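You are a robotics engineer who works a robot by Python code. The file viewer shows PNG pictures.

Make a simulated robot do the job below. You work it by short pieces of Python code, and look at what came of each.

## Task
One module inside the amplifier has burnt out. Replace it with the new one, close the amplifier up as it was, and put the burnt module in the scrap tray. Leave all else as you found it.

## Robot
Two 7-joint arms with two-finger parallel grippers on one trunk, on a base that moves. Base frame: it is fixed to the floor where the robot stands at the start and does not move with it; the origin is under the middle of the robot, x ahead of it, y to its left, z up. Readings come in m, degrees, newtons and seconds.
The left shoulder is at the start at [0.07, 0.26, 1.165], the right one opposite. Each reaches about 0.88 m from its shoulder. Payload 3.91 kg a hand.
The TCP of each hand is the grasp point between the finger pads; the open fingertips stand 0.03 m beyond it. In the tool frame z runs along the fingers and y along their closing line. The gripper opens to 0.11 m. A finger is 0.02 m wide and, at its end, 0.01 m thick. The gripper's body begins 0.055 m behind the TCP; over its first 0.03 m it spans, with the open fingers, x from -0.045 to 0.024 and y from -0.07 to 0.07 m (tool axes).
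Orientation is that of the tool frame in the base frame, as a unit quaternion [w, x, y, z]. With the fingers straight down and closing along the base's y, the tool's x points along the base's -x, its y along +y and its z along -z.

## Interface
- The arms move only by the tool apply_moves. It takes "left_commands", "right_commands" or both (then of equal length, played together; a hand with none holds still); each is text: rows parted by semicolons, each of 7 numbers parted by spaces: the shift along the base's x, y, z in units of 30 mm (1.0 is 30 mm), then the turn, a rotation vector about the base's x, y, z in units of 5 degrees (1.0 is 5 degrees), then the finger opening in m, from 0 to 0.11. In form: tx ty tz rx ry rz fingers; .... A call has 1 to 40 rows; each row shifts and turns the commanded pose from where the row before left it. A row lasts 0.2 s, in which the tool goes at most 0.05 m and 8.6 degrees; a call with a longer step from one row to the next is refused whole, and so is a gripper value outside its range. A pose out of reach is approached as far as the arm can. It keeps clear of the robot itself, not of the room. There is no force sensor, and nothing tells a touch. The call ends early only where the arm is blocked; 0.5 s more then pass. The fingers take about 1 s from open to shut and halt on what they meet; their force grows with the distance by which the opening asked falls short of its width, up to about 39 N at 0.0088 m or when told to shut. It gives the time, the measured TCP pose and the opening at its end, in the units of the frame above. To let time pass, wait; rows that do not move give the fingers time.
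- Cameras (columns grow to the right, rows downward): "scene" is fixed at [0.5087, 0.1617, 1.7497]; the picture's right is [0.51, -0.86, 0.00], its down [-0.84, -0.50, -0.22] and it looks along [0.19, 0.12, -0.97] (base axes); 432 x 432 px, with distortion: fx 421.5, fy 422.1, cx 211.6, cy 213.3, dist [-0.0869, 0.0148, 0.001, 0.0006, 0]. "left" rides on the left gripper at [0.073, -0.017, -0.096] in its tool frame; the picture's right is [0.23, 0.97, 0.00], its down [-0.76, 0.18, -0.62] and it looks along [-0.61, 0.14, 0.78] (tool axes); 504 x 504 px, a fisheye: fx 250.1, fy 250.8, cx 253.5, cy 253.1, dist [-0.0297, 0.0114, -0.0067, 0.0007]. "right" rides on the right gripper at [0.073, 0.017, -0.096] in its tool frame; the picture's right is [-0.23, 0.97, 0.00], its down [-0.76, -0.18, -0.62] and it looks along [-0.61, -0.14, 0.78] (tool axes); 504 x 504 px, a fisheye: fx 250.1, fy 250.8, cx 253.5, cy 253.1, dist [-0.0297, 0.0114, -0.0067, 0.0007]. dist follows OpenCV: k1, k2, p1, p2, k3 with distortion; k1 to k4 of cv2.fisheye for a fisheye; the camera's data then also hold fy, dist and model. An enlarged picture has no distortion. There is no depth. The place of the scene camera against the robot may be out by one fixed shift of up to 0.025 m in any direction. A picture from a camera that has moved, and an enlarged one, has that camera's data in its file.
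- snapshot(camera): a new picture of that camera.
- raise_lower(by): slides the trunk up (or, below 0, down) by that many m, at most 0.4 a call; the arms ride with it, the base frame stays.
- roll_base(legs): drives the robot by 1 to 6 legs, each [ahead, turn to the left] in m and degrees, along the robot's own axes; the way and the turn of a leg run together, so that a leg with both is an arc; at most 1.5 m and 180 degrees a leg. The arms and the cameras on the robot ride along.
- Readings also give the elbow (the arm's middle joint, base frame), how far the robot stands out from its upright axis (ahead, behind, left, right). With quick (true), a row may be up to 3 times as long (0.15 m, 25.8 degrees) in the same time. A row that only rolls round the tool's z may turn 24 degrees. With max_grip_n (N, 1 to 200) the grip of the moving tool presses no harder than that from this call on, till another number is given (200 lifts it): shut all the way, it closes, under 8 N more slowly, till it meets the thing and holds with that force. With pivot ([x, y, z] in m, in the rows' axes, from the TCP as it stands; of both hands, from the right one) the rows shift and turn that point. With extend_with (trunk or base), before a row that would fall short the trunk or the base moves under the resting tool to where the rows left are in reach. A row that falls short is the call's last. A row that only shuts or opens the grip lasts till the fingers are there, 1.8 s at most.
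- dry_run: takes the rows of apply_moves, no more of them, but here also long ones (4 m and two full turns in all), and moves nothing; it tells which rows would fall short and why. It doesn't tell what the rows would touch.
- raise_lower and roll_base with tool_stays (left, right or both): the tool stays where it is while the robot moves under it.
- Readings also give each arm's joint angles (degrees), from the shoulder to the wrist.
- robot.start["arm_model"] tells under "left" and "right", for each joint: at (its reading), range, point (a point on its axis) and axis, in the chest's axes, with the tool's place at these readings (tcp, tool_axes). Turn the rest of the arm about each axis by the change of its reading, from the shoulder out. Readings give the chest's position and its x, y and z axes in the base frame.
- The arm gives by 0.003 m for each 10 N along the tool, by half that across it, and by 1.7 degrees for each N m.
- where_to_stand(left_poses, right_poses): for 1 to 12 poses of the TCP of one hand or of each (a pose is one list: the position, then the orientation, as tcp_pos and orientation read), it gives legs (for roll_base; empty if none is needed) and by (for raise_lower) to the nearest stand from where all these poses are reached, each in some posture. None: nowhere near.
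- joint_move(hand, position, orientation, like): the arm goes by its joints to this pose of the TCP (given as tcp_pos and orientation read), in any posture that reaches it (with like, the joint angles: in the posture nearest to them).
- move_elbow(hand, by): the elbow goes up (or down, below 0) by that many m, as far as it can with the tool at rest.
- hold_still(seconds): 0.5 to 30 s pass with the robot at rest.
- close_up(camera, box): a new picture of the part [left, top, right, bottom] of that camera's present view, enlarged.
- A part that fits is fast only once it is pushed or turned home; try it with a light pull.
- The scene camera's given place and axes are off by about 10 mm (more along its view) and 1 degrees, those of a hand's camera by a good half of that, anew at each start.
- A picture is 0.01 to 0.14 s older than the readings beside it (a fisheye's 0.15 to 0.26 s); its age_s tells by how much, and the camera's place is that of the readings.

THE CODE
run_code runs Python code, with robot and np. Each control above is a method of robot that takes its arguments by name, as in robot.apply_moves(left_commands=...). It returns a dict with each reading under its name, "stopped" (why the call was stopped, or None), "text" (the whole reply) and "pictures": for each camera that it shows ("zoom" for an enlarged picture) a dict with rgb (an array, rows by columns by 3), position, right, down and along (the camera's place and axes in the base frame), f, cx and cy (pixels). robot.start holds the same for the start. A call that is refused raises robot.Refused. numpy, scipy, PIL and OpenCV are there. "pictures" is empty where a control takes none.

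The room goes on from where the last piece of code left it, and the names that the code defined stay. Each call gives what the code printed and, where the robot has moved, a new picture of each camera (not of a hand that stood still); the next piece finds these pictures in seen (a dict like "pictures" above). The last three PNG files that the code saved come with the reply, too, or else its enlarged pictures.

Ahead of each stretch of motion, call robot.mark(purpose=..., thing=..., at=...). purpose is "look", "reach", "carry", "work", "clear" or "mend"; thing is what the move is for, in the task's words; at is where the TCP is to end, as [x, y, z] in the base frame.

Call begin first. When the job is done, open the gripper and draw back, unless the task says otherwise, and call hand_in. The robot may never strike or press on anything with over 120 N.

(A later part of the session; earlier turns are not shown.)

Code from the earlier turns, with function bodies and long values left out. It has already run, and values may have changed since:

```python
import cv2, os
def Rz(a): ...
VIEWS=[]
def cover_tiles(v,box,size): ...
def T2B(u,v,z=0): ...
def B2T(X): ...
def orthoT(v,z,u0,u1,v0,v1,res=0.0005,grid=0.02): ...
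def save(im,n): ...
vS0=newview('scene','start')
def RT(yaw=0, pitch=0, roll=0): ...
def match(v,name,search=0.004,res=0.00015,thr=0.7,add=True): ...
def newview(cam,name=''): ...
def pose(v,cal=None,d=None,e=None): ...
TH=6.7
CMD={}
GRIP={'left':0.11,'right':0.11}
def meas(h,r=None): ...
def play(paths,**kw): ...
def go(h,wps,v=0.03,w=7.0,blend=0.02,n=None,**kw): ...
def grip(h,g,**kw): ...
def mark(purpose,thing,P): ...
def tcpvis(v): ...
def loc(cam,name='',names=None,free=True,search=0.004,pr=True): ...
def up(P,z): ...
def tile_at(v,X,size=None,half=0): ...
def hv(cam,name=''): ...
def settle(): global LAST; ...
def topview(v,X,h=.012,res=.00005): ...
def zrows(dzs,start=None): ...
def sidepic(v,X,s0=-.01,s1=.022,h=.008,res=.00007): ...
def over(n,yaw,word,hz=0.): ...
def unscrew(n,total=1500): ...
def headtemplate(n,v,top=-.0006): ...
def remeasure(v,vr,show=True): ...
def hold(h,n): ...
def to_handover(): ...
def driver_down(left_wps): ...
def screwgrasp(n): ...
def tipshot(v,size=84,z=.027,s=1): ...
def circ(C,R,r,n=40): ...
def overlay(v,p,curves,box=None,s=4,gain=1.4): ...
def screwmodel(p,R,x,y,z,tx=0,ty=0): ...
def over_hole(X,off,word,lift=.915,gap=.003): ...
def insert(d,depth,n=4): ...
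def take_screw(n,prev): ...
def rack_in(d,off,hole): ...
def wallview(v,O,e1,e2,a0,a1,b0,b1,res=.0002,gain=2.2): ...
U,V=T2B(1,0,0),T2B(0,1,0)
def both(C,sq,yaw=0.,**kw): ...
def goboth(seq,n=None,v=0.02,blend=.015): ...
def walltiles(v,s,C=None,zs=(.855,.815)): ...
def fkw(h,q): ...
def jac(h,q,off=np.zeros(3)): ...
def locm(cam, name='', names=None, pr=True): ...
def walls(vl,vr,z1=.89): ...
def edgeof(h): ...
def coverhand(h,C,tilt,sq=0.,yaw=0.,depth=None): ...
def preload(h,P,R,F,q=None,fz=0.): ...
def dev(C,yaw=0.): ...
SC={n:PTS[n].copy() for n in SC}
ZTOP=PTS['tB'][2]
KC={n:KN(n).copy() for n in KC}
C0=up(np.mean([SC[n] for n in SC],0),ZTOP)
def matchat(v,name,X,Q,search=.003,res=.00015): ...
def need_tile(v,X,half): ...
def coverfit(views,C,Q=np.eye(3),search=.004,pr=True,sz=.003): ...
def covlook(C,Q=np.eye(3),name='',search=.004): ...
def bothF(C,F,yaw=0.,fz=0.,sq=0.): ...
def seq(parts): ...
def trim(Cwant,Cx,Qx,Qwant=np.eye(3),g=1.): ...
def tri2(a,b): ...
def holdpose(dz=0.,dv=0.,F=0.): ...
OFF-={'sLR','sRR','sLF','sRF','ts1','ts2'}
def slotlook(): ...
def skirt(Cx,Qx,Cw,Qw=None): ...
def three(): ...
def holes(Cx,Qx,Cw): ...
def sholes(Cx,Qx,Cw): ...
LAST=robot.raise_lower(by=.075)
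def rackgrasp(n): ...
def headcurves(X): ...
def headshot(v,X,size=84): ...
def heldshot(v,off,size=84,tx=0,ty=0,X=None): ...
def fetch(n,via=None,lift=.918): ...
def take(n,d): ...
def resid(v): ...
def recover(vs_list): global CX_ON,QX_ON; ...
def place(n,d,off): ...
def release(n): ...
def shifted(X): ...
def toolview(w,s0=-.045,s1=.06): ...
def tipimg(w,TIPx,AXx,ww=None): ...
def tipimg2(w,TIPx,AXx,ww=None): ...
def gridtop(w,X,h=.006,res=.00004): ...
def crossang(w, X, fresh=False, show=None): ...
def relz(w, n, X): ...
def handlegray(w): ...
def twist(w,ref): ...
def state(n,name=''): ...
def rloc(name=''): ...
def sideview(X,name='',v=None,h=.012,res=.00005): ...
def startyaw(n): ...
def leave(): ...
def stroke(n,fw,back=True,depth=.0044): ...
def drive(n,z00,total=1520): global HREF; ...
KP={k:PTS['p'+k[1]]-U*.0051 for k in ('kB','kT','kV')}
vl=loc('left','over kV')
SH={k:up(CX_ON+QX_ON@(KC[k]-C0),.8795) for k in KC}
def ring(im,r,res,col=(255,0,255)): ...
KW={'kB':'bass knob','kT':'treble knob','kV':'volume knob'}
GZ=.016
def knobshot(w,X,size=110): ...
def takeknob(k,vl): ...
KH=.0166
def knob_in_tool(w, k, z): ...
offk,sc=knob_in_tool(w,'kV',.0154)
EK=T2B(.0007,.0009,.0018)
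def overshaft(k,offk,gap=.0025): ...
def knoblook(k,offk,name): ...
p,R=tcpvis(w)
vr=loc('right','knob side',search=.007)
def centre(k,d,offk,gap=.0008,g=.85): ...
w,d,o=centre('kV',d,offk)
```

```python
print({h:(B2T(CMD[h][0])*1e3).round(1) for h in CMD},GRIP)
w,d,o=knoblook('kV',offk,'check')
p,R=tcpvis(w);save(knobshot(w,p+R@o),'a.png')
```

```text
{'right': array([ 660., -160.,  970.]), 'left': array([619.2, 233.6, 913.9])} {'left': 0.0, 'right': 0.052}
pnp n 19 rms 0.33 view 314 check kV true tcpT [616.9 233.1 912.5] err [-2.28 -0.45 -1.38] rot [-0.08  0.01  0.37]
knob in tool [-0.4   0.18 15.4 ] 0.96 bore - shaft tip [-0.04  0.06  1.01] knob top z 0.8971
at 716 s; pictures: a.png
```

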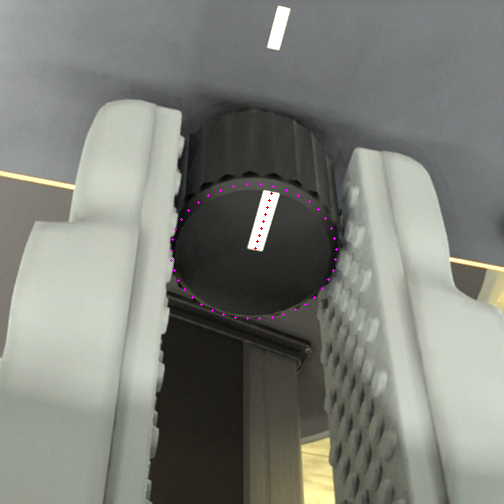

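```python
mark('work',KW['kV'],CMD['left'][0]-[0,0,.0124])
play({'left':zrows([-.0015,-.0025,-.002])});settle()
w,d,o=knoblook('kV',offk,'half on')
p,R=tcpvis(w);save(knobshot(w,p+R@o),'a.png')
```

```text
left t=717.5 cmdT [619.2 233.6 907.9] err [-2.6 -1.1 -3.6] rot [-0.11  0.01  0.41] grip 0.0208 q [94.3, 22.6, -120.6, 115.7, -61.9, -8.5, 11.8] chest z 1.2727
pnp n 19 rms 0.35 view 315 half on kV true tcpT [617.2 232.9 905. ] err [-2.04 -0.68 -2.93] rot [-0.08 -0.03  0.38]
knob in tool [-0.4   0.18 15.4 ] 0.96 bore - shaft tip [ 0.22 -0.16 -6.54] knob top z 0.8896
at 718 s; pictures: scene, left, a.png
```

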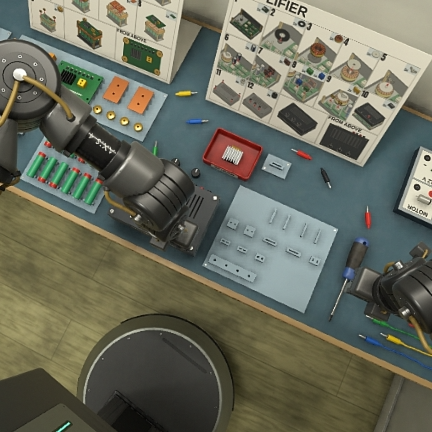

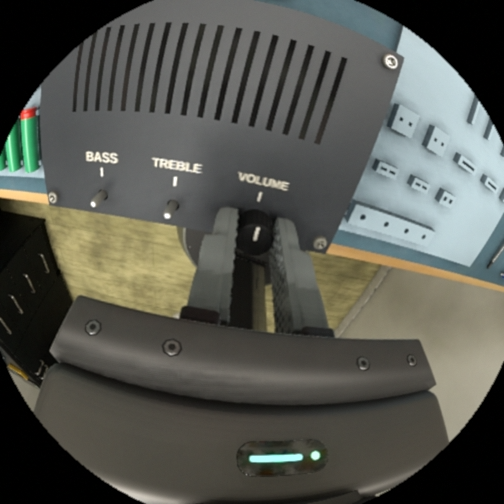

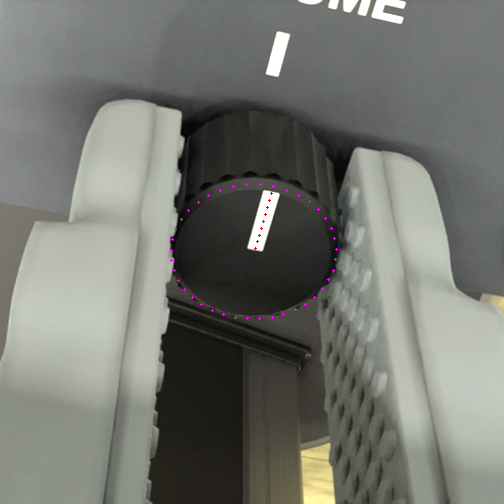

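```python
ZK=.8847
def presshome(k,w,o,extra=.0045):
    p,R=tcpvis(w);rest=(p+R@o)[2]-ZK;zn=CMD['left'][0][2]-rest
    play({'left':zrows(np.array([.3,.3,.2,.2])*-(rest+extra))});settle()
    return (zn,)+knoblook(k,offk,'pressed')
zn,w,d,o=presshome('kV',w,o)
p,R=tcpvis(w);save(knobshot(w,p+R@o),'a.png');print(zn)
```

```text
left t=718.9 cmdT [619.2 233.6 898.5] err [-2.7 -0.2 -0.2] rot [-0.01 -0.11  0.52] grip 0.0208 q [93.5, 22.4, -120.7, 115.2, -61.7, -9.1, 11.4] chest z 1.2725
pnp n 18 rms 0.39 view 316 pressed kV true tcpT [616.8 232.9 899.6] err [-2.41 -0.68  1.11] rot [ 0.   -0.1   0.41]
knob in tool [-0.4   0.17 15.4 ] 0.96 bore - shaft tip [ -0.11  -0.1  -11.86] knob top z 0.8842
0.9030272684102508
at 719 s; pictures: scene, left, a.png
```

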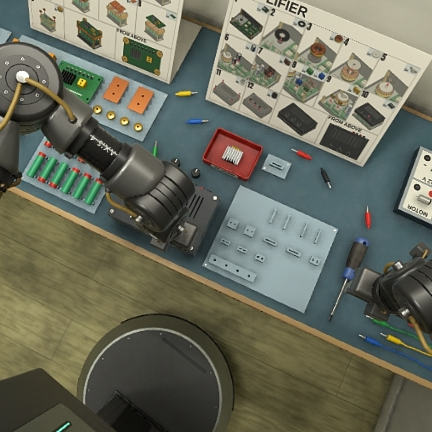

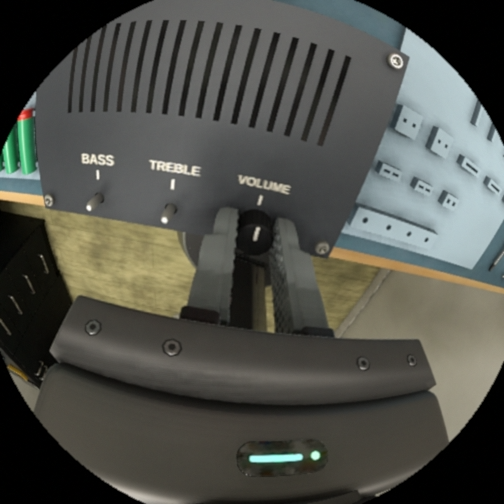

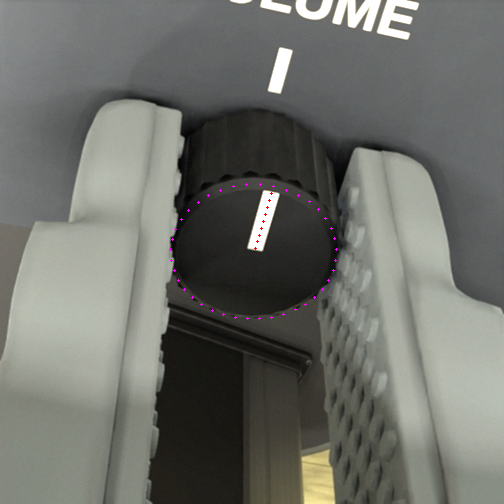

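```python
for i in (8,9,17,18,19,20):
    x=VIEWS[i];p_,R_=tcpvis(x);print(i,x.name,'cmd z %.4f true z %.4f'%(x.cmd[0][2],p_[2]))
def lightpull(k,w,up_=.0036):
    z1=tcpvis(w)[0][2];dz=z1+up_-CMD['left'][0][2]
    play({'left':zrows([dz*.6,dz*.4])});settle()
    w2,d,o=knoblook(k,offk,'light pull');print('hand rose %.2f mm for a command %.1f mm above it'%((tcpvis(w2)[0][2]-z1)*1e3,up_*1e3))
    return w2,d,o
w2,d,o=lightpull('kV',w,.004)
p,R=tcpvis(w2);save(knobshot(w2,p+R@o),'a.png')
```

```text
8 grip bass cmd z 0.8973 true z 0.8982
9 pull bass cmd z 0.9093 true z 0.9095
17 grip kT cmd z 0.8973 true z 0.8983
18  cmd z 0.8315 true z 0.8315
19 grip kV cmd z 0.8973 true z 0.8978
20  cmd z 0.8315 true z 0.8315
left t=720.1 cmdT [619.2 233.6 903.6] err [-2.4 -0.3 -5.2] rot [0.01 0.23 0.3 ] grip 0.0208 q [93.6, 22.4, -120.6, 115.1, -61.8, -8.7, 11.3] chest z 1.2709
pnp n 18 rms 0.41 view 317 light pull kV true tcpT [616.9 232.9 899.8] err [-2.27 -0.67 -3.84] rot [-0.01  0.09  0.4 ]
knob in tool [-0.4   0.17 15.4 ] 0.96 bore - shaft tip [ -0.07  -0.11 -11.7 ] knob top z 0.8844
hand rose 0.16 mm for a command 4.0 mm above it
at 721 s; pictures: scene, a.png
```

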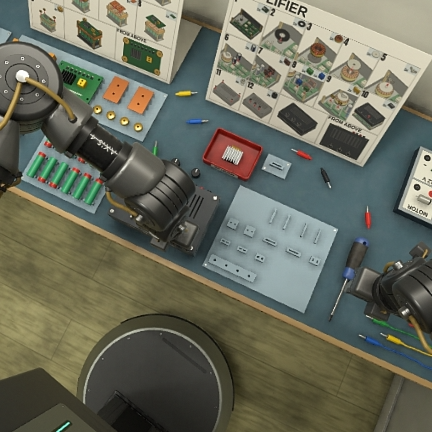

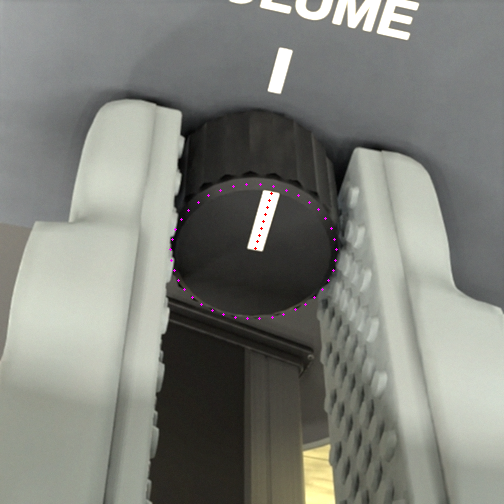

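```python
def tonext(kdone,k):
    mark('clear',KW[kdone],CMD['left'][0]+[0,0,.022])
    grip('left',.034)
    PK=up(KP[k],.858)+T2B(.0014,.0010,.0015);P0=CMD['left'][0]
    mark('reach',KW[k],KP[k]+[0,0,GZ])
    go('left',[(up(P0,.932),None,None),(up(PK,.925),None,None),(PK,None,None)],v=.03,blend=.02);settle()
    vl=loc('left','over '+k);print('tcp-knob',(B2T(tcpvis(vl)[0]-KP[k])*1e3).round(2));return vl
vl=tonext('kV','kT')
vs=newview('scene','kV on')
a=ring(topview(vs,up(SH['kV'],ZK),.016,.0001),.0105,.0001);b=ring(topview(vS0,KC['kV'],.016,.0001) if False else np.clip(orthoT(vS0,ZK,B2T(KC['kV'])[0]-.016,B2T(KC['kV'])[0]+.016,B2T(KC['kV'])[1]-.016,B2T(KC['kV'])[1]+.016,.0001,0)[:319,:319]*1.3,0,255).astype(np.uint8),.0105,.0001)
save(np.hstack([b,a]),'b.png')
w,offk=takeknob('kT',vl)
print('reading z',meas('left')[0][2])
p,R=tcpvis(w);save(knobshot(w,p+R@offk),'a.png')
```

```text
left t=722.1 cmdT [619.2 233.6 903.6] err [-1.6 -1.6 -3.5] rot [0.01 0.23 0.3 ] grip 0.0339 q [93.8, 22.4, -120.5, 115.0, -61.9, -8.4, 11.3] chest z 1.2712
left t=724.7 cmdT [783.8 262.3 859.5] err [-3.2 -0.  -4.4] rot [-0.24 -0.1   0.3 ] grip 0.0339 q [88.3, 20.4, -123.3, 73.9, -56.6, 7.3, -22.1] chest z 1.2717
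pnp n 2 rms 2.29 view 318 over kT true tcpT [782.7 262.4 857.5] err [-1.03  0.12 -2.05] rot [ 0.07 -0.    0.13]
tcp-knob [ 0.37  1.12 38.89]
left t=726.4 cmdT [783.5 261.4 836.6] err [-4.1  0.3 -4.8] rot [-0.24 -0.1   0.3 ] grip 0.0339 q [85.6, 19.5, -123.7, 71.4, -54.9, 6.6, -23.0] chest z 1.2717
pnp n 2 rms 2.91 view 320 at kT true tcpT [781.4 261.6 834.5] err [-2.09  0.24 -2.07] rot [0.07 0.18 0.13]
tcp - grasp [-0.99  0.35 -0.02]
left t=727.6 cmdT [784.2 261.1 836.6] err [-3.9 -0.4 -4. ] rot [-0.24 -0.1   0.3 ] grip 0.0212 q [85.6, 19.4, -123.7, 71.1, -55.0, 6.7, -23.1] chest z 1.2716
pnp n 1 rms 0.17 view 321 grip kT true tcpT [783.6 259.8 837. ] err [-0.56 -1.32  0.34] rot [-0.27  0.18  0.23]
pointer match 0.94 [-0.07 -2.32  0.  ] knob top in tool [-1.25  0.77 18.42]
reading z 0.8325
at 728 s; pictures: scene, left, b.png, a.png
```

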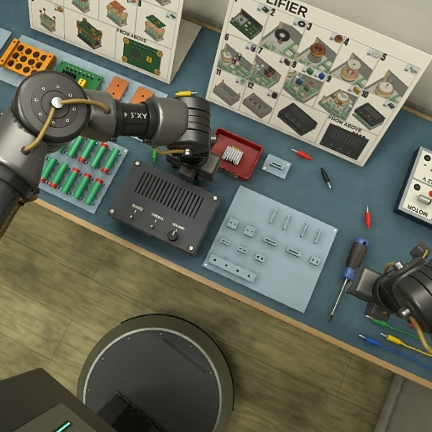

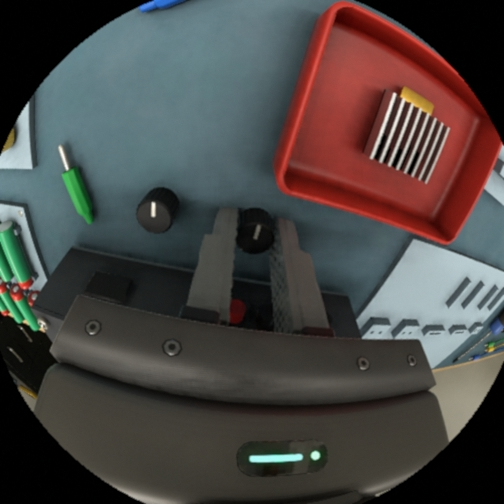

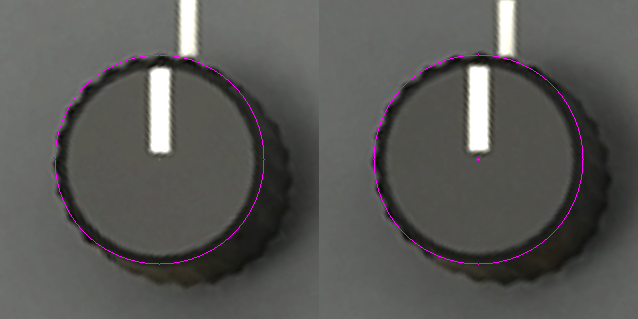

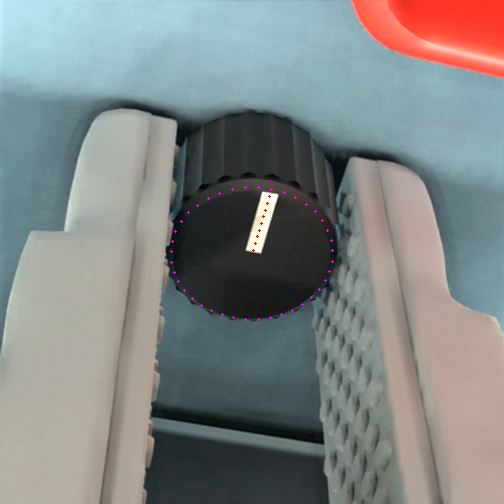

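```python
offk,sc=knob_in_tool(w,'kT',.0158);print((offk*1e3).round(2),sc)
EK=T2B(.0022,.0006,.0017)
w,d,o=overshaft('kT',offk)
p,R=tcpvis(w);save(knobshot(w,p+R@o),'a.png')
vr=loc('right','knob side',search=.007,pr=False);tile_at(vr,SH['kT']);save(sidepic(vr,SH['kT'],s0=-.02,s1=.03,h=.02,res=.0001),'b.png')
```

```text
[ 0.4   0.35 15.8 ] 0.9541016221046448
left t=731.0 cmdT [618.2 283.9 916.1] err [-6.4  0.1 -3.2] rot [-0.24 -0.1   0.3 ] grip 0.0212 q [95.4, 31.7, -118.6, 122.2, -65.3, -9.5, 9.1] chest z 1.2617
pnp n 11 rms 1.05 view 322 over kT true tcpT [613.1 283.5 914. ] err [-5.09 -0.36 -2.1 ] rot [-0.12  0.    0.33]
knob in tool [ 0.38  0.36 15.8 ] 0.96 bore - shaft tip [-2.91  0.16  2.1 ] knob top z 0.8982
at 731 s; pictures: scene, left, a.png, b.png
```

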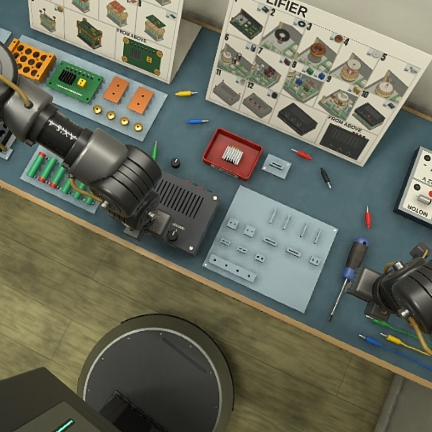

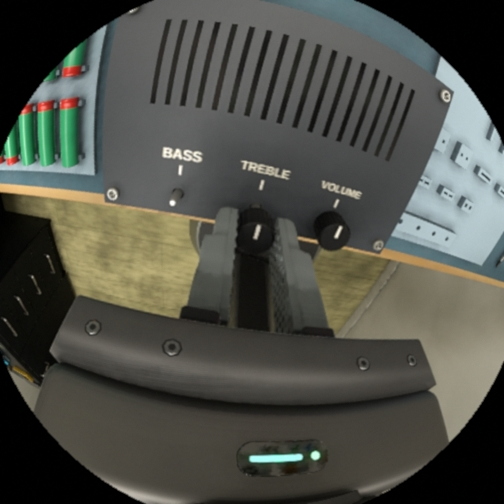

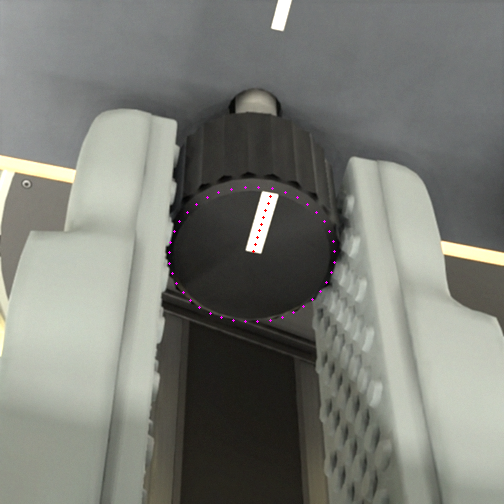

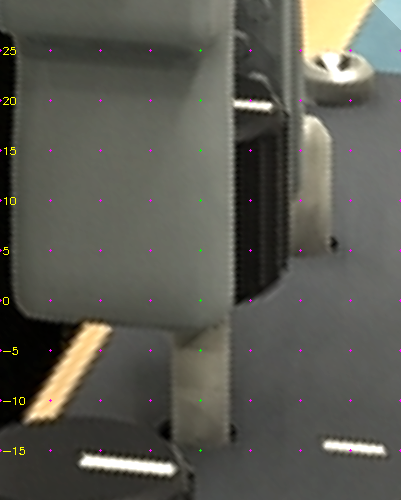

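```python
resid(w)
w,d,o=centre('kT',d,offk,gap=.001,g=.8)
resid(w)
vr=loc('right','knob side',search=.007,pr=False);tile_at(vr,SH['kT']);save(sidepic(vr,SH['kT'],s0=-.02,s1=.03,h=.02,res=.0001),'b.png')
```

```text
tB [0.   0.18]; tT [ 0.03 -0.02]; tV [ 0.05 -0.15]; v4 [ 0.27 -0.06]; h2 [-0.1  -0.14]; h3 [-0.08 -0.13]; h4 [-0.02 -0.09]; c2 [-0.02  0.21]; f1 [-0.02 -0.03]; f2 [-0.02  0.06]; rl [-0.01  0.18]; 
left t=732.1 cmdT [620.5 283.7 915. ] err [-3.9 -0.2 -4. ] rot [-0.24 -0.1   0.3 ] grip 0.0212 q [95.3, 31.8, -118.6, 121.2, -65.2, -9.2, 8.1] chest z 1.2617
pnp n 17 rms 0.50 view 324 at tip kT true tcpT [617.2 283.6 912.4] err [-3.32 -0.15 -2.6 ] rot [-0.16 -0.06  0.37]
knob in tool [ 0.38  0.36 15.8 ] 0.96 bore - shaft tip [1.22 0.21 0.5 ] knob top z 0.8966
tB [-0.03  0.  ]; tT [-0.02 -0.09]; tV [ 0.06 -0.04]; v1 [-0.02  0.03]; v2 [0.01 0.07]; v3 [0.09 0.07]; v4 [ 0.06 -0.  ]; h2 [-0.05 -0.06]; h3 [-0.04 -0.06]; h4 [-0.03 -0.07]; c2 [-0.04  0.13]; f1 [-0.05 -0.01]; f2 [-0.03  0.01]; rl [-0.01  0.09]; v5 [0.03 0.  ]; v6 [ 0.08 -0.05]; v7 [ 0.03 -0.03];
at 733 s; pictures: scene, left, b.png
```

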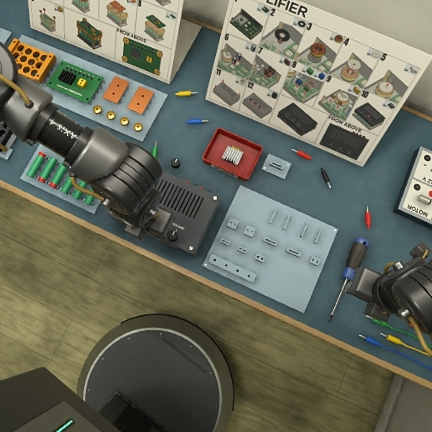

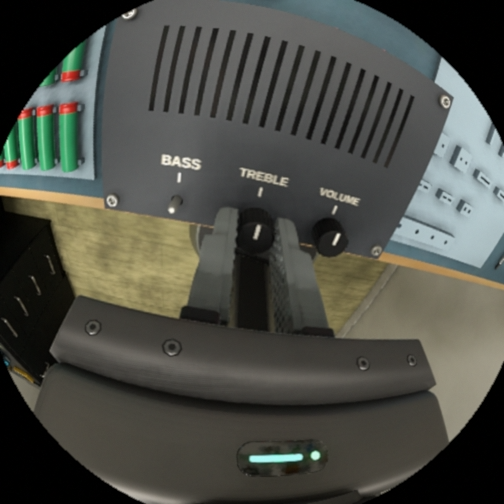

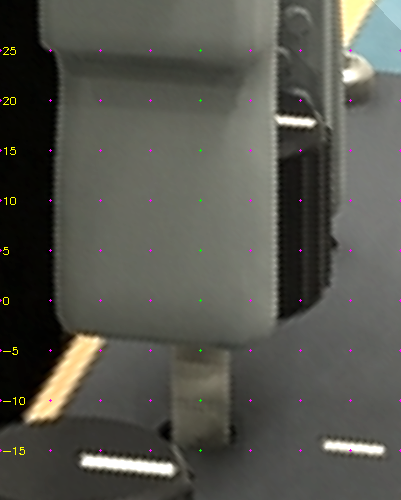

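```python
offk=np.array([0.00068,.0003,.0153])
go('left',[(CMD['left'][0]+T2B(-.0012,-.0001,0),None,None)],n=1);settle()
w,d,o=knoblook('kT',offk,'at tip')
vr=loc('right','knob side',search=.007,pr=False);tile_at(vr,SH['kT']);save(sidepic(vr,SH['kT'],s0=-.02,s1=.03,h=.02,res=.0001),'b.png')
```

```text
left t=733.0 cmdT [619.3 283.6 915. ] err [-4.  -1.3 -4.5] rot [-0.24 -0.1   0.3 ] grip 0.0212 q [95.2, 31.7, -118.6, 121.4, -65.2, -9.3, 8.3] chest z 1.2617
pnp n 17 rms 0.50 view 326 at tip kT true tcpT [616.4 283.2 912.2] err [-2.89 -0.45 -2.84] rot [-0.16 -0.07  0.34]
knob in tool [ 0.7   0.27 15.3 ] 0.96 bore - shaft tip [ 0.78 -0.09  0.76] knob top z 0.8969
at 734 s; pictures: scene, b.png
```

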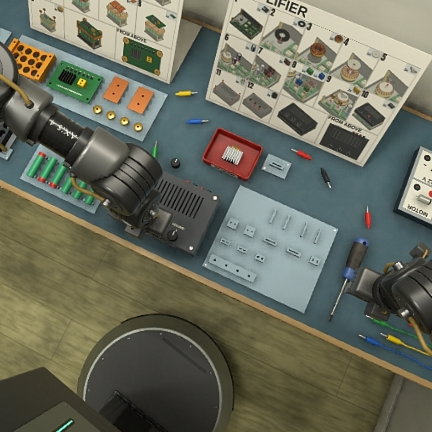

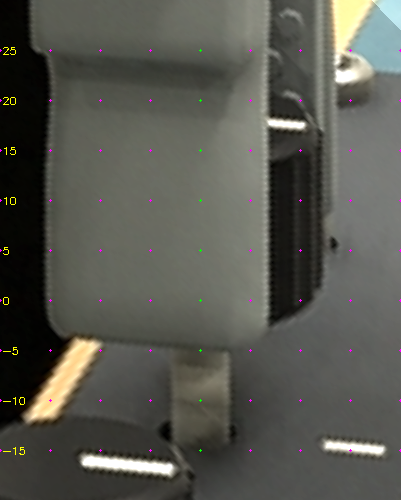

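```python
mark('work',KW['kT'],CMD['left'][0]-[0,0,.0124])
P1=CMD['left'][0]+T2B(-.0008,0,0)
play({'left':[(P1,RT(),0.)]+zrows([-.0015,-.0025,-.002],start=(P1,RT()))});settle()
w,d,o=knoblook('kT',offk,'half on')
p,R=tcpvis(w);save(knobshot(w,p+R@o),'a.png')
```

```text
left t=734.6 cmdT [618.5 283.6 909. ] err [-5.1 -1.5 -3.4] rot [-0.12 -0.11  0.3 ] grip 0.0212 q [94.5, 31.5, -118.7, 121.1, -65.0, -10.0, 8.3] chest z 1.2617
pnp n 17 rms 0.51 view 328 half on kT true tcpT [614.9 282.6 906.8] err [-3.62 -1.05 -2.18] rot [-0.13 -0.08  0.36]
knob in tool [ 0.7   0.27 15.3 ] 0.96 bore - shaft tip [-0.75 -0.67 -4.58] knob top z 0.8915
at 735 s; pictures: scene, left, a.png
```

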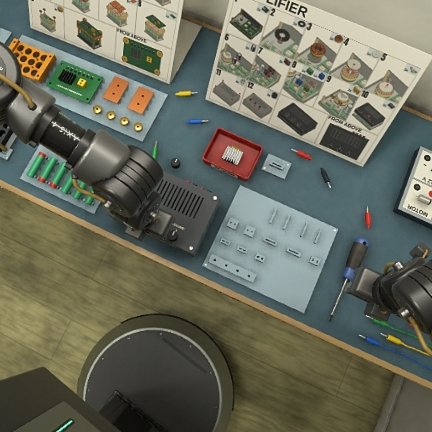

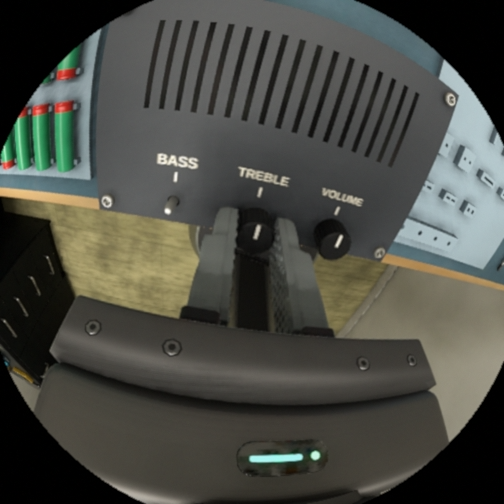

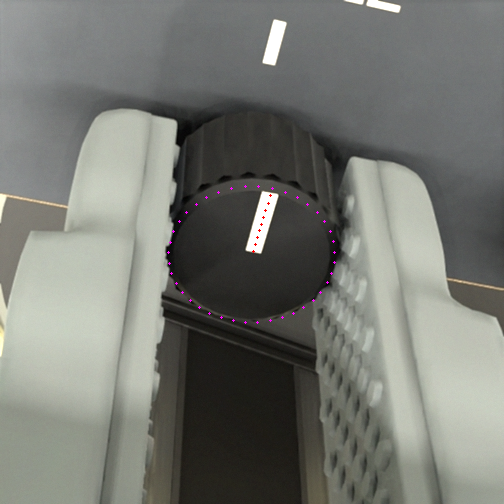

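```python
def presshome(k,w,o,d,extra=.0045):
    p,R=tcpvis(w);rest=(p+R@o)[2]-ZK;P0=CMD['left'][0];P1=P0-np.r_[d[:2]*.5,0]
    play({'left':zrows(np.array([.3,.3,.2,.2])*-(rest+extra),start=(P1,RT()))});settle()
    return knoblook(k,offk,'pressed')
w,d,o=presshome('kT',w,o,d)
assert (tcpvis(w)[0]+tcpvis(w)[1]@o)[2]<ZK+.0006
w2,d,o=lightpull('kT',w,.0042)
p,R=tcpvis(w2);save(knobshot(w2,p+R@o),'a.png')
```

```text
left t=736.1 cmdT [618.8 284.  897.7] err [-4.5 -0.3  1.6] rot [-0.23  0.01  0.18] grip 0.0212 q [93.4, 31.5, -118.9, 120.1, -64.5, -10.7, 7.1] chest z 1.2625
pnp n 16 rms 0.55 view 329 pressed kT true tcpT [615.1 283.  899.1] err [-3.79 -0.97  1.37] rot [-0.21 -0.02  0.28]
knob in tool [ 0.7   0.27 15.3 ] 0.96 bore - shaft tip [ -0.58  -0.31 -12.35] knob top z 0.8838
left t=737.2 cmdT [618.8 284.  903.3] err [-4.4 -0.3 -4. ] rot [-0.23  0.01  0.3 ] grip 0.0212 q [93.4, 31.5, -118.9, 120.2, -64.6, -10.6, 7.3] chest z 1.2618
pnp n 16 rms 0.47 view 330 light pull kT true tcpT [615.1 283.  899.2] err [-3.74 -1.01 -4.1 ] rot [-0.14  0.05  0.3 ]
knob in tool [ 0.7   0.27 15.3 ] 0.96 bore - shaft tip [ -0.58  -0.31 -12.25] knob top z 0.8839
hand rose 0.10 mm for a command 4.2 mm above it
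at 738 s; pictures: scene, left, a.png
```

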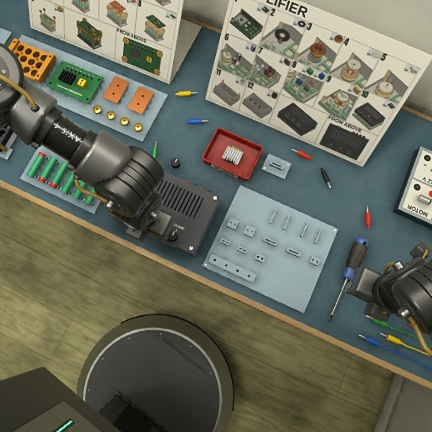

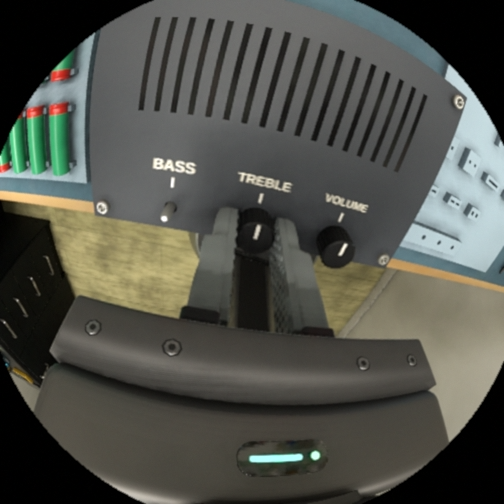

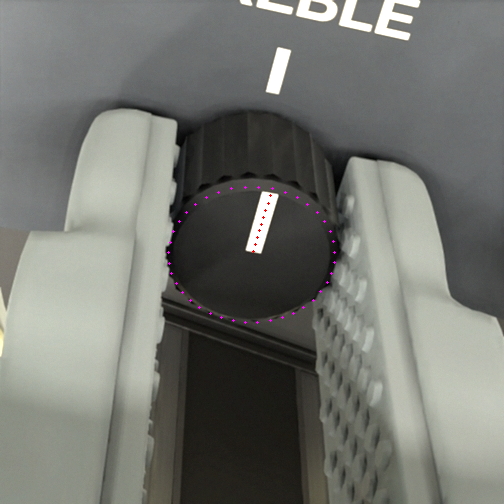

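```python
vl=tonext('kT','kB')
k='kB'
p,R=tcpvis(vl);d=p-(KP[k]+[0,0,GZ]);assert np.abs(d[:2]).max()<.004
go('left',[(CMD['left'][0]-d*np.array([.8,.8,1]),None,None)],v=.012);settle()
w=loc('left','at '+k);p,R=tcpvis(w);d=p-(KP[k]+[0,0,GZ]);print('tcp - grasp',(B2T(d)*1e3).round(2),'reading',(B2T(meas('left')[0]-KP[k])*1e3).round(1))
save(knobshot(w,KP[k]),'a.png')
```

```text
left t=738.5 cmdT [618.8 284.  903.3] err [-3.7 -0.9 -2.2] rot [-0.23  0.01  0.3 ] grip 0.0338 q [93.8, 31.5, -118.7, 120.2, -64.8, -10.2, 7.3] chest z 1.2621
left t=741.2 cmdT [786.2 316.7 859.5] err [-3.8 -1.6 -5. ] rot [-0.11  0.01  0.3 ] grip 0.0338 q [89.3, 27.5, -122.9, 77.2, -57.2, 6.5, -26.5] chest z 1.2651
pnp n 1 rms 0.09 view 331 over kB true tcpT [785.5 316.8 860. ] err [-0.72  0.09  0.48] rot [ 0.01  0.24 -0.04]
tcp-knob [ 0.68  1.09 41.45]
left t=743.1 cmdT [785.6 315.8 834. ] err [-2.8  0.  -5.2] rot [-0.23  0.01  0.3 ] grip 0.0338 q [86.3, 26.5, -123.3, 74.4, -55.3, 5.8, -27.6] chest z 1.2651
pnp n 1 rms 0.07 view 332 at kB true tcpT [785.1 316.1 834.4] err [-0.5   0.28  0.32] rot [ 0.05  0.15 -0.06]
tcp - grasp [ 0.36  0.4  -0.17] reading [-2.1  0.2 10.6]
at 744 s; pictures: scene, left, a.png
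```

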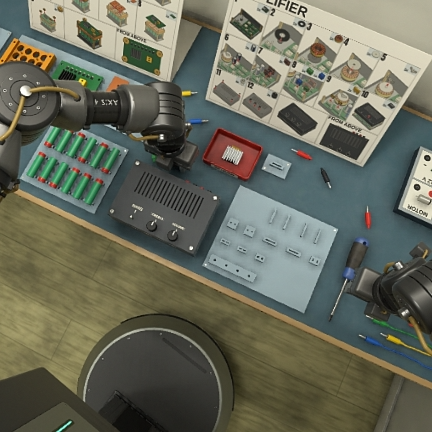

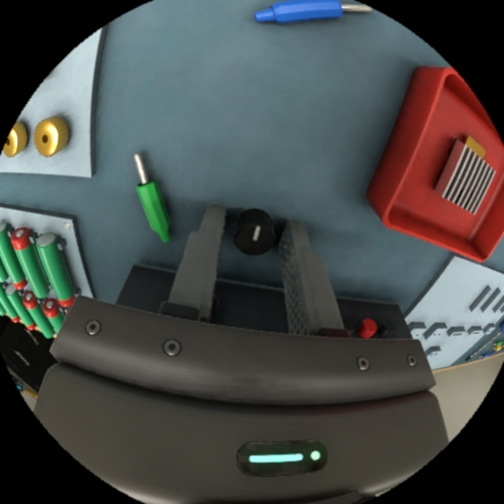

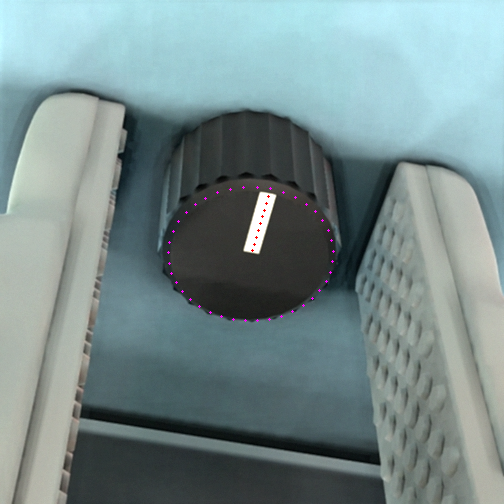

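```python
Pg=CMD['left'][0]+T2B(.0009,-.0002,.003)
OFF.add('pB')
play({'left':[(Pg,RT(),.030),(Pg,RT(),0.)]});settle()
w=hv('left','grip kB');zr=meas('left')[0][2];print('reading z',zr)
dep=.015+(zr-.8323)
offk,sc=knob_in_tool(w,'kB',dep);print((offk*1e3).round(2),sc)
assert .0195<LAST['left_grip_width']<.0225
EK=T2B(.0032,.0007,.0022)
w,d,o=overshaft('kB',offk,gap=.003)
p,R=tcpvis(w);save(knobshot(w,p+R@o),'a.png')
vr=loc('right','knob side',search=.007,pr=False);tile_at(vr,SH['kB']);save(sidepic(vr,SH['kB'],s0=-.02,s1=.03,h=.02,res=.0001),'b.png')
```

```text
left t=744.3 cmdT [786.5 315.6 837. ] err [-4.  -0.5 -3.4] rot [-0.23  0.01  0.3 ] grip 0.021 q [86.7, 26.6, -123.2, 74.6, -55.5, 5.9, -27.5] chest z 1.2651
reading z 0.8335
[-0.45  0.63 16.2 ] 0.962627649307251
left t=747.6 cmdT [619.7 334.2 917.5] err [-3.9 -2.4 -4.8] rot [-0.11  0.01  0.3 ] grip 0.021 q [96.0, 39.7, -120.5, 123.5, -64.8, -10.2, 2.0] chest z 1.2654
pnp n 16 rms 0.43 view 334 over kB true tcpT [616.7 332.4 914.8] err [-3.06 -1.82 -2.7 ] rot [-0.15  0.04  0.29]
knob in tool [-0.4   0.62 16.2 ] 0.96 bore - shaft tip [ 0.17 -1.2   2.51] knob top z 0.8986
at 748 s; pictures: scene, left, a.png, b.png
```

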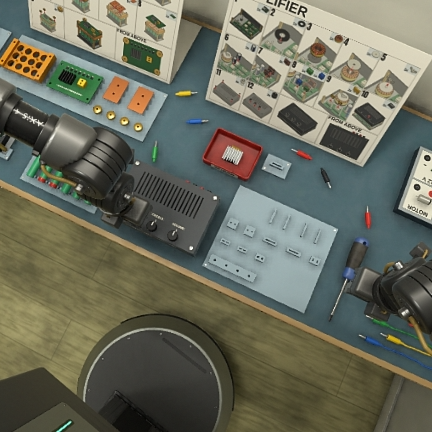

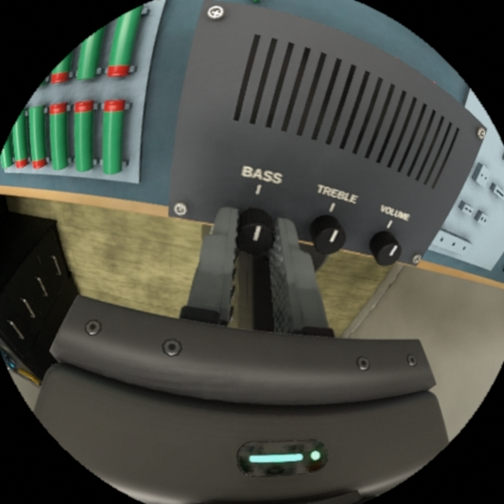

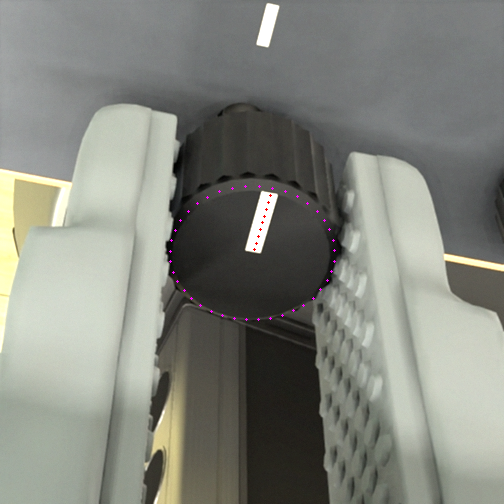

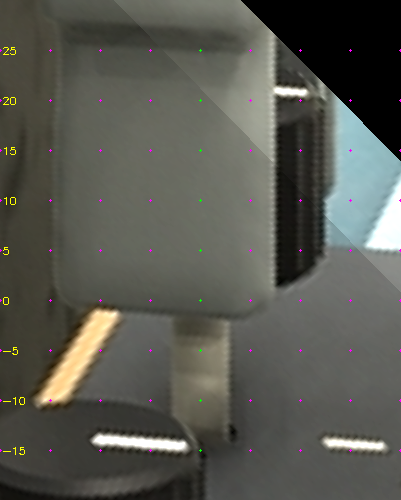

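```python
offk=np.array([.0007,.00035,.0145])
w,d,o=knoblook('kB',offk,'over')
w,d,o=centre('kB',d,offk,gap=.001,g=.75)
vr=loc('right','knob side',search=.007,pr=False);tile_at(vr,SH['kB']);save(sidepic(vr,SH['kB'],s0=-.02,s1=.03,h=.02,res=.0001),'b.png')
```

```text
pnp n 16 rms 0.43 view 336 over kB true tcpT [616.7 332.4 914.8] err [-3.06 -1.82 -2.7 ] rot [-0.15  0.04  0.29]
knob in tool [ 0.68  0.37 14.5 ] 0.96 bore - shaft tip [ 1.24 -0.93  4.2 ] knob top z 0.9003
left t=749.0 cmdT [618.8 334.9 914.3] err [-5.1 -1.3 -4.8] rot [-0.23  0.01  0.3 ] grip 0.021 q [95.5, 39.7, -120.6, 123.3, -64.6, -10.8, 1.7] chest z 1.2654
pnp n 16 rms 0.43 view 337 at tip kB true tcpT [615.9 333.2 911.2] err [-2.85 -1.75 -3.05] rot [-0.15  0.06  0.29]
knob in tool [ 0.67  0.36 14.5 ] 0.96 bore - shaft tip [ 0.51 -0.16  0.65] knob top z 0.8967
at 750 s; pictures: scene, left, b.png
```

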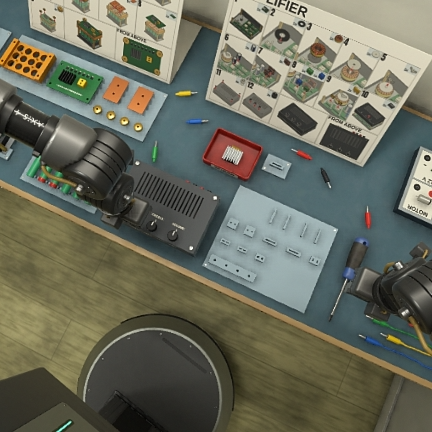

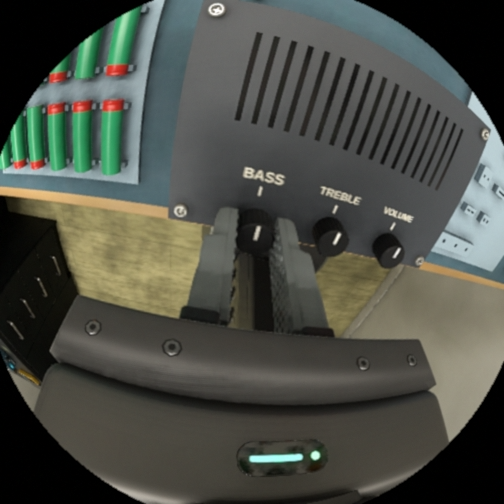

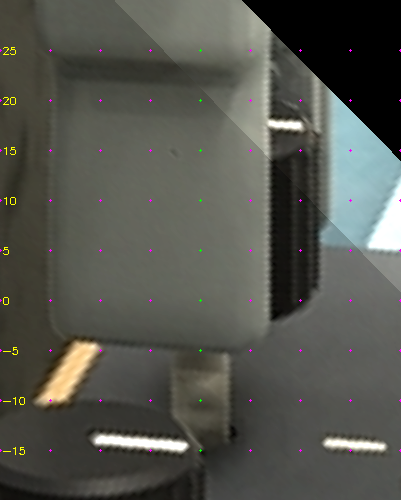

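```python
mark('work',KW['kB'],CMD['left'][0]-[0,0,.0124])
P1=CMD['left'][0]+T2B(-.0003,.0001,0)
play({'left':zrows([-.001,-.0025,-.0025],start=(P1,RT()))});settle()
w,d,o=knoblook('kB',offk,'half on')
assert d[2]<-.004
w,d,o=presshome('kB',w,o,d)
assert (tcpvis(w)[0]+tcpvis(w)[1]@o)[2]<ZK+.0006
w2,d,o=lightpull('kB',w,.0044)
p,R=tcpvis(w2);save(knobshot(w2,p+R@o),'a.png')
```

```text
left t=750.4 cmdT [618.5 335.  908.3] err [-3.5 -0.1 -1.7] rot [-0.34  0.02  0.3 ] grip 0.021 q [94.9, 39.9, -120.7, 123.0, -64.2, -11.2, 1.2] chest z 1.266
pnp n 16 rms 0.37 view 339 half on kB true tcpT [615.3 333.6 907.3] err [-3.17 -1.43 -1.  ] rot [-0.31  0.11  0.27]
knob in tool [ 0.67  0.37 14.5 ] 0.96 bore - shaft tip [-0.14  0.16 -3.3 ] knob top z 0.8928
Traceback (most recent call last):
  File "code195", line 5, in <module>
    assert d[2]<-.004
           ^^^^^^^^^^
AssertionError
at 751 s; pictures: scene, left, 3965_zoom.png, 3966_zoom.png, 3967_zoom.png
```

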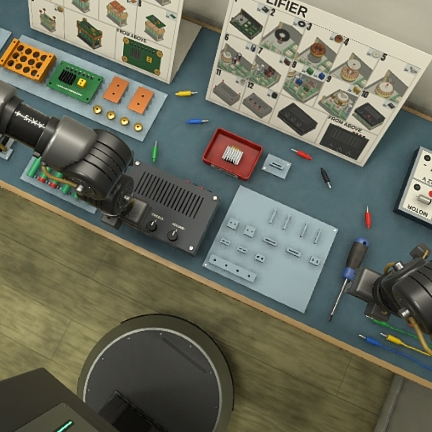

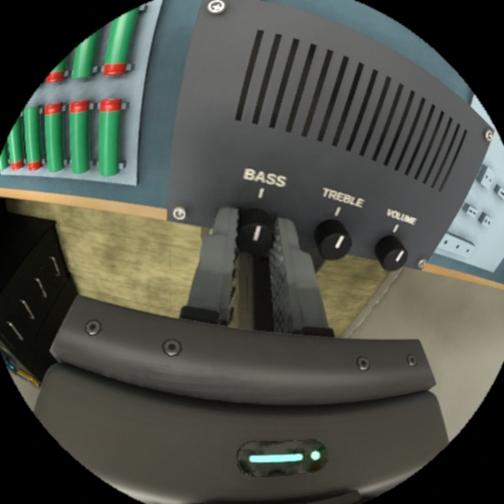

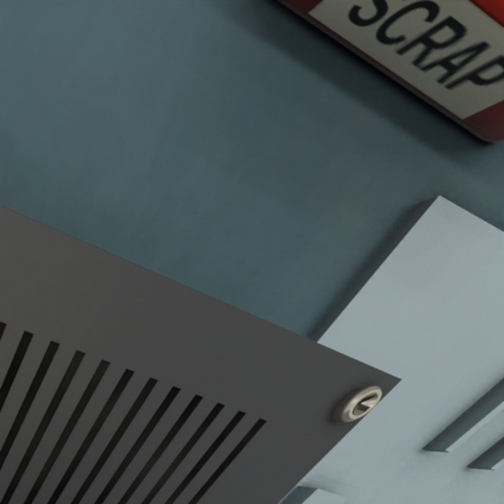

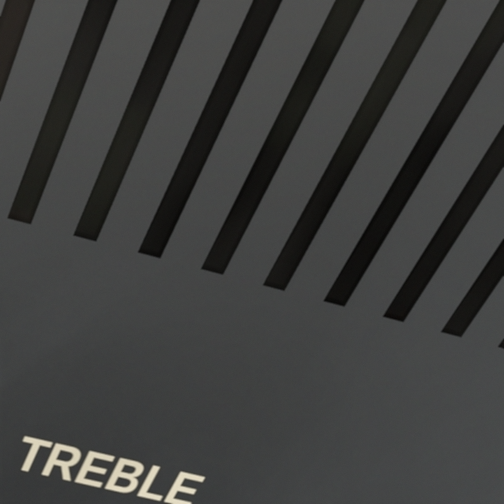

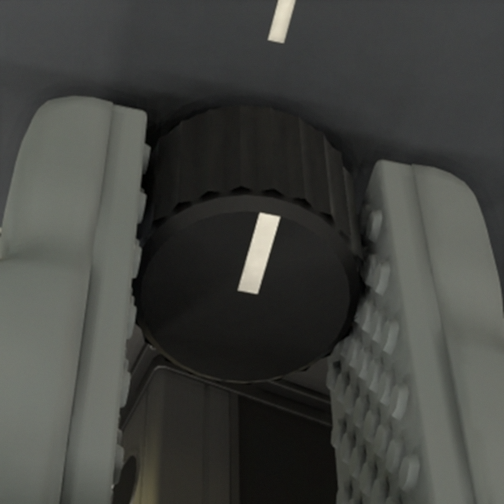

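```python
w,d,o=presshome('kB',w,o,d,extra=.0038)
p,R=tcpvis(w);save(knobshot(w,p+R@o),'a.png')
```

```text
left t=751.9 cmdT [618.6 334.9 896.4] err [-5.5 -2.9  0.7] rot [-0.34  0.02  0.3 ] grip 0.021 q [93.5, 39.7, -120.8, 121.9, -63.6, -12.2, 0.2] chest z 1.2654
pnp n 10 rms 0.71 view 340 pressed kB true tcpT [615.2 333.1 898.5] err [-3.36 -1.8   2.07] rot [-0.36  0.31  0.19]
knob in tool [ 0.67  0.37 14.5 ] 0.96 bore - shaft tip [ -0.37  -0.32 -12.13] knob top z 0.8840
at 752 s; pictures: scene, left, a.png
```

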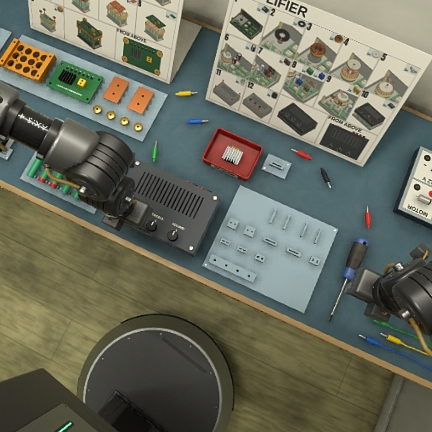

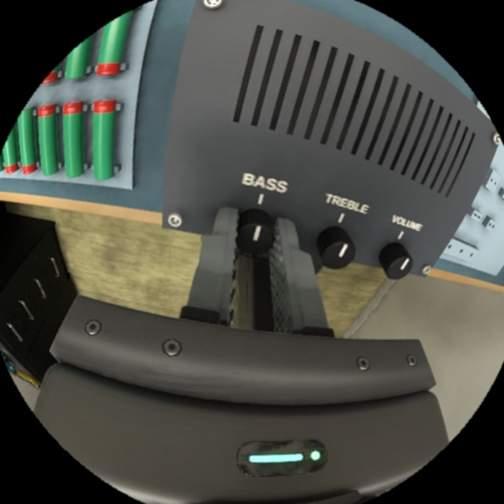

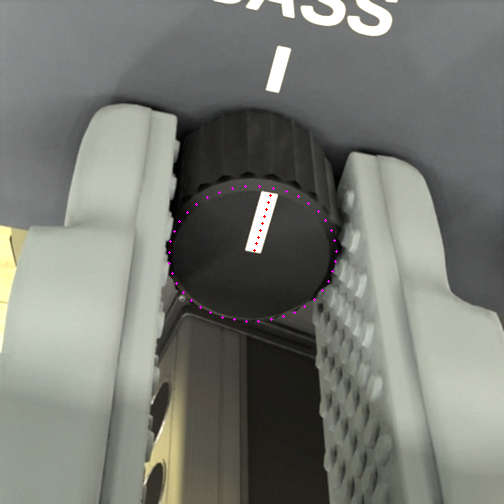

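```python
w2,d,o=lightpull('kB',w,.0044)
p,R=tcpvis(w2);save(knobshot(w2,p+R@o),'a.png')
```

```text
left t=753.0 cmdT [618.6 334.9 902.9] err [-5.5 -2.9 -5.8] rot [-0.34  0.13  0.3 ] grip 0.021 q [93.6, 39.7, -120.7, 122.2, -63.7, -12.1, 0.6] chest z 1.265
pnp n 16 rms 0.48 view 341 light pull kB true tcpT [615.1 333.  898.6] err [-3.51 -1.89 -4.3 ] rot [-0.23  0.15  0.26]
knob in tool [ 0.67  0.38 14.5 ] 0.96 bore - shaft tip [ -0.43  -0.34 -12.04] knob top z 0.8841
hand rose 0.10 mm for a command 4.4 mm above it
at 754 s; pictures: scene, a.png
```

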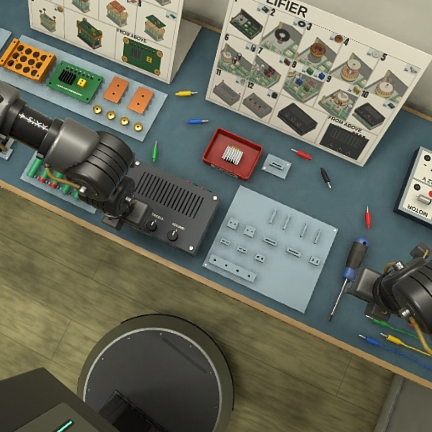

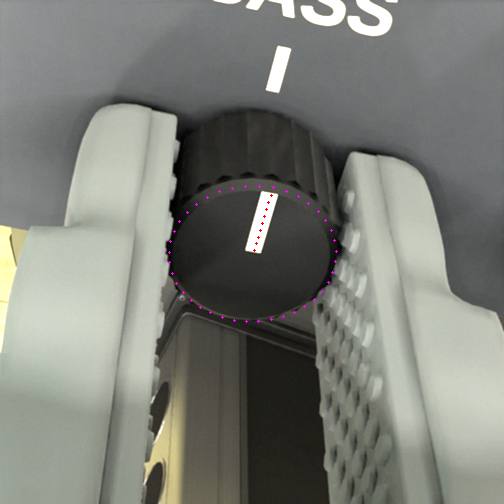

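```python
PE=T2B(.63,.45,1.0)
mark('clear',KW['kB'],PE)
grip('left',.034)
go('left',[(CMD['left'][0]+[0,0,.05],None,.034),(PE,None,.07)],v=.03,blend=.03);settle()
vs=newview('scene','end');vl=loc('left','end');vr=loc('right','end',search=.007)
recover([vs,vl])
cover_tiles(vs,[90,110,310,290],80)
c=B2T(C0)
save(np.vstack([np.clip(orthoT(w_,.872,c[0]-.08,c[0]+.085,c[1]-.12,c[1]+.12,.0003,0)*1.3,0,255).astype(np.uint8) for w_ in (vS0,vs)]),'a.png')
A=cv2.resize(vS0.full['rgb'],(864,864),interpolation=cv2.INTER_CUBIC);Bm=cv2.resize(vs.full['rgb'],(864,864),interpolation=cv2.INTER_CUBIC)
save(np.hstack([A,Bm]),'b.png')
for n in ('LF','LR','RF','RR'): print(n,'cross %.1f (%.0f)'%crossang(vs,SC[n]+[0,0,.0005],True)[:2])
for k in SH:
    tile_at(vl,up(SH[k],ZK));tile_at(vr,up(SH[k],ZK))
    X=up(SH[k],ZK)+U*.0051;obs=[]
    for w_ in (vs,vl):
        sc,Y=matchat(w_,'p'+k[1],X,np.eye(3),.003);t=pose(w_)[1];obs.append((t,(Y-t)/np.linalg.norm(Y-t),sc))
    M=sum(np.eye(3)-np.outer(d_,d_) for t,d_,s in obs);b=sum((np.eye(3)-np.outer(d_,d_))@t for t,d_,s in obs)
    print(k,'top',B2T(np.linalg.solve(M,b)-U*.0051).round(4),[round(float(x[2]),2) for x in obs],'at start',B2T(KC[k]).round(4))
save(np.hstack([sidepic(vl,up(SH['kT'],ZTOP),s0=-.02,s1=.04,h=.06,res=.00015)]),'c.png')
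```

```text
left t=754.3 cmdT [618.6 334.9 902.9] err [-4.7 -0.9 -4.4] rot [-0.14 -0.45  0.18] grip 0.0338 q [93.7, 39.7, -120.8, 122.5, -64.0, -12.6, 0.9] chest z 1.2653
left t=756.6 cmdT [ 630.  450. 1000.] err [-5.4 -0.5 -4.3] rot [0.01 0.11 0.07] grip 0.0735 q [112.3, 60.2, -122.3, 127.4, -73.4, 1.2, -14.1] chest z 1.2646
pnp n 17 rms 0.65 view 343 end true tcpT [625.8 449.6 997.7] err [-4.21 -0.36 -2.31] rot [-0.03  0.16  0.14]
pnp n 11 rms 0.36 view 344 end true tcpT [ 660.8 -160.9  970.7] err [ 0.77 -0.88  0.69] rot [-0.04 -0.12 -0.28]
cover rel. home [-0.36 -0.43  0.02] rot [ 0.04  0.05 -0.02] n [10, 10] rms 0.18
LF cross -19.0 (31)
LR cross -10.0 (33)
RF cross -23.4 (34)
RR cross -14.9 (35)
kB top [0.6163 0.3327 0.885 ] [0.98, 0.97] at start [0.6162 0.3334 0.8848]
kT top [0.6164 0.2829 0.885 ] [0.98, 0.97] at start [0.6165 0.2834 0.8848]
kV top [0.6168 0.2329 0.8849] [0.98, 0.96] at start [0.6168 0.2334 0.8847]
at 757 s; pictures: scene, left, a.png, b.png, c.png
```

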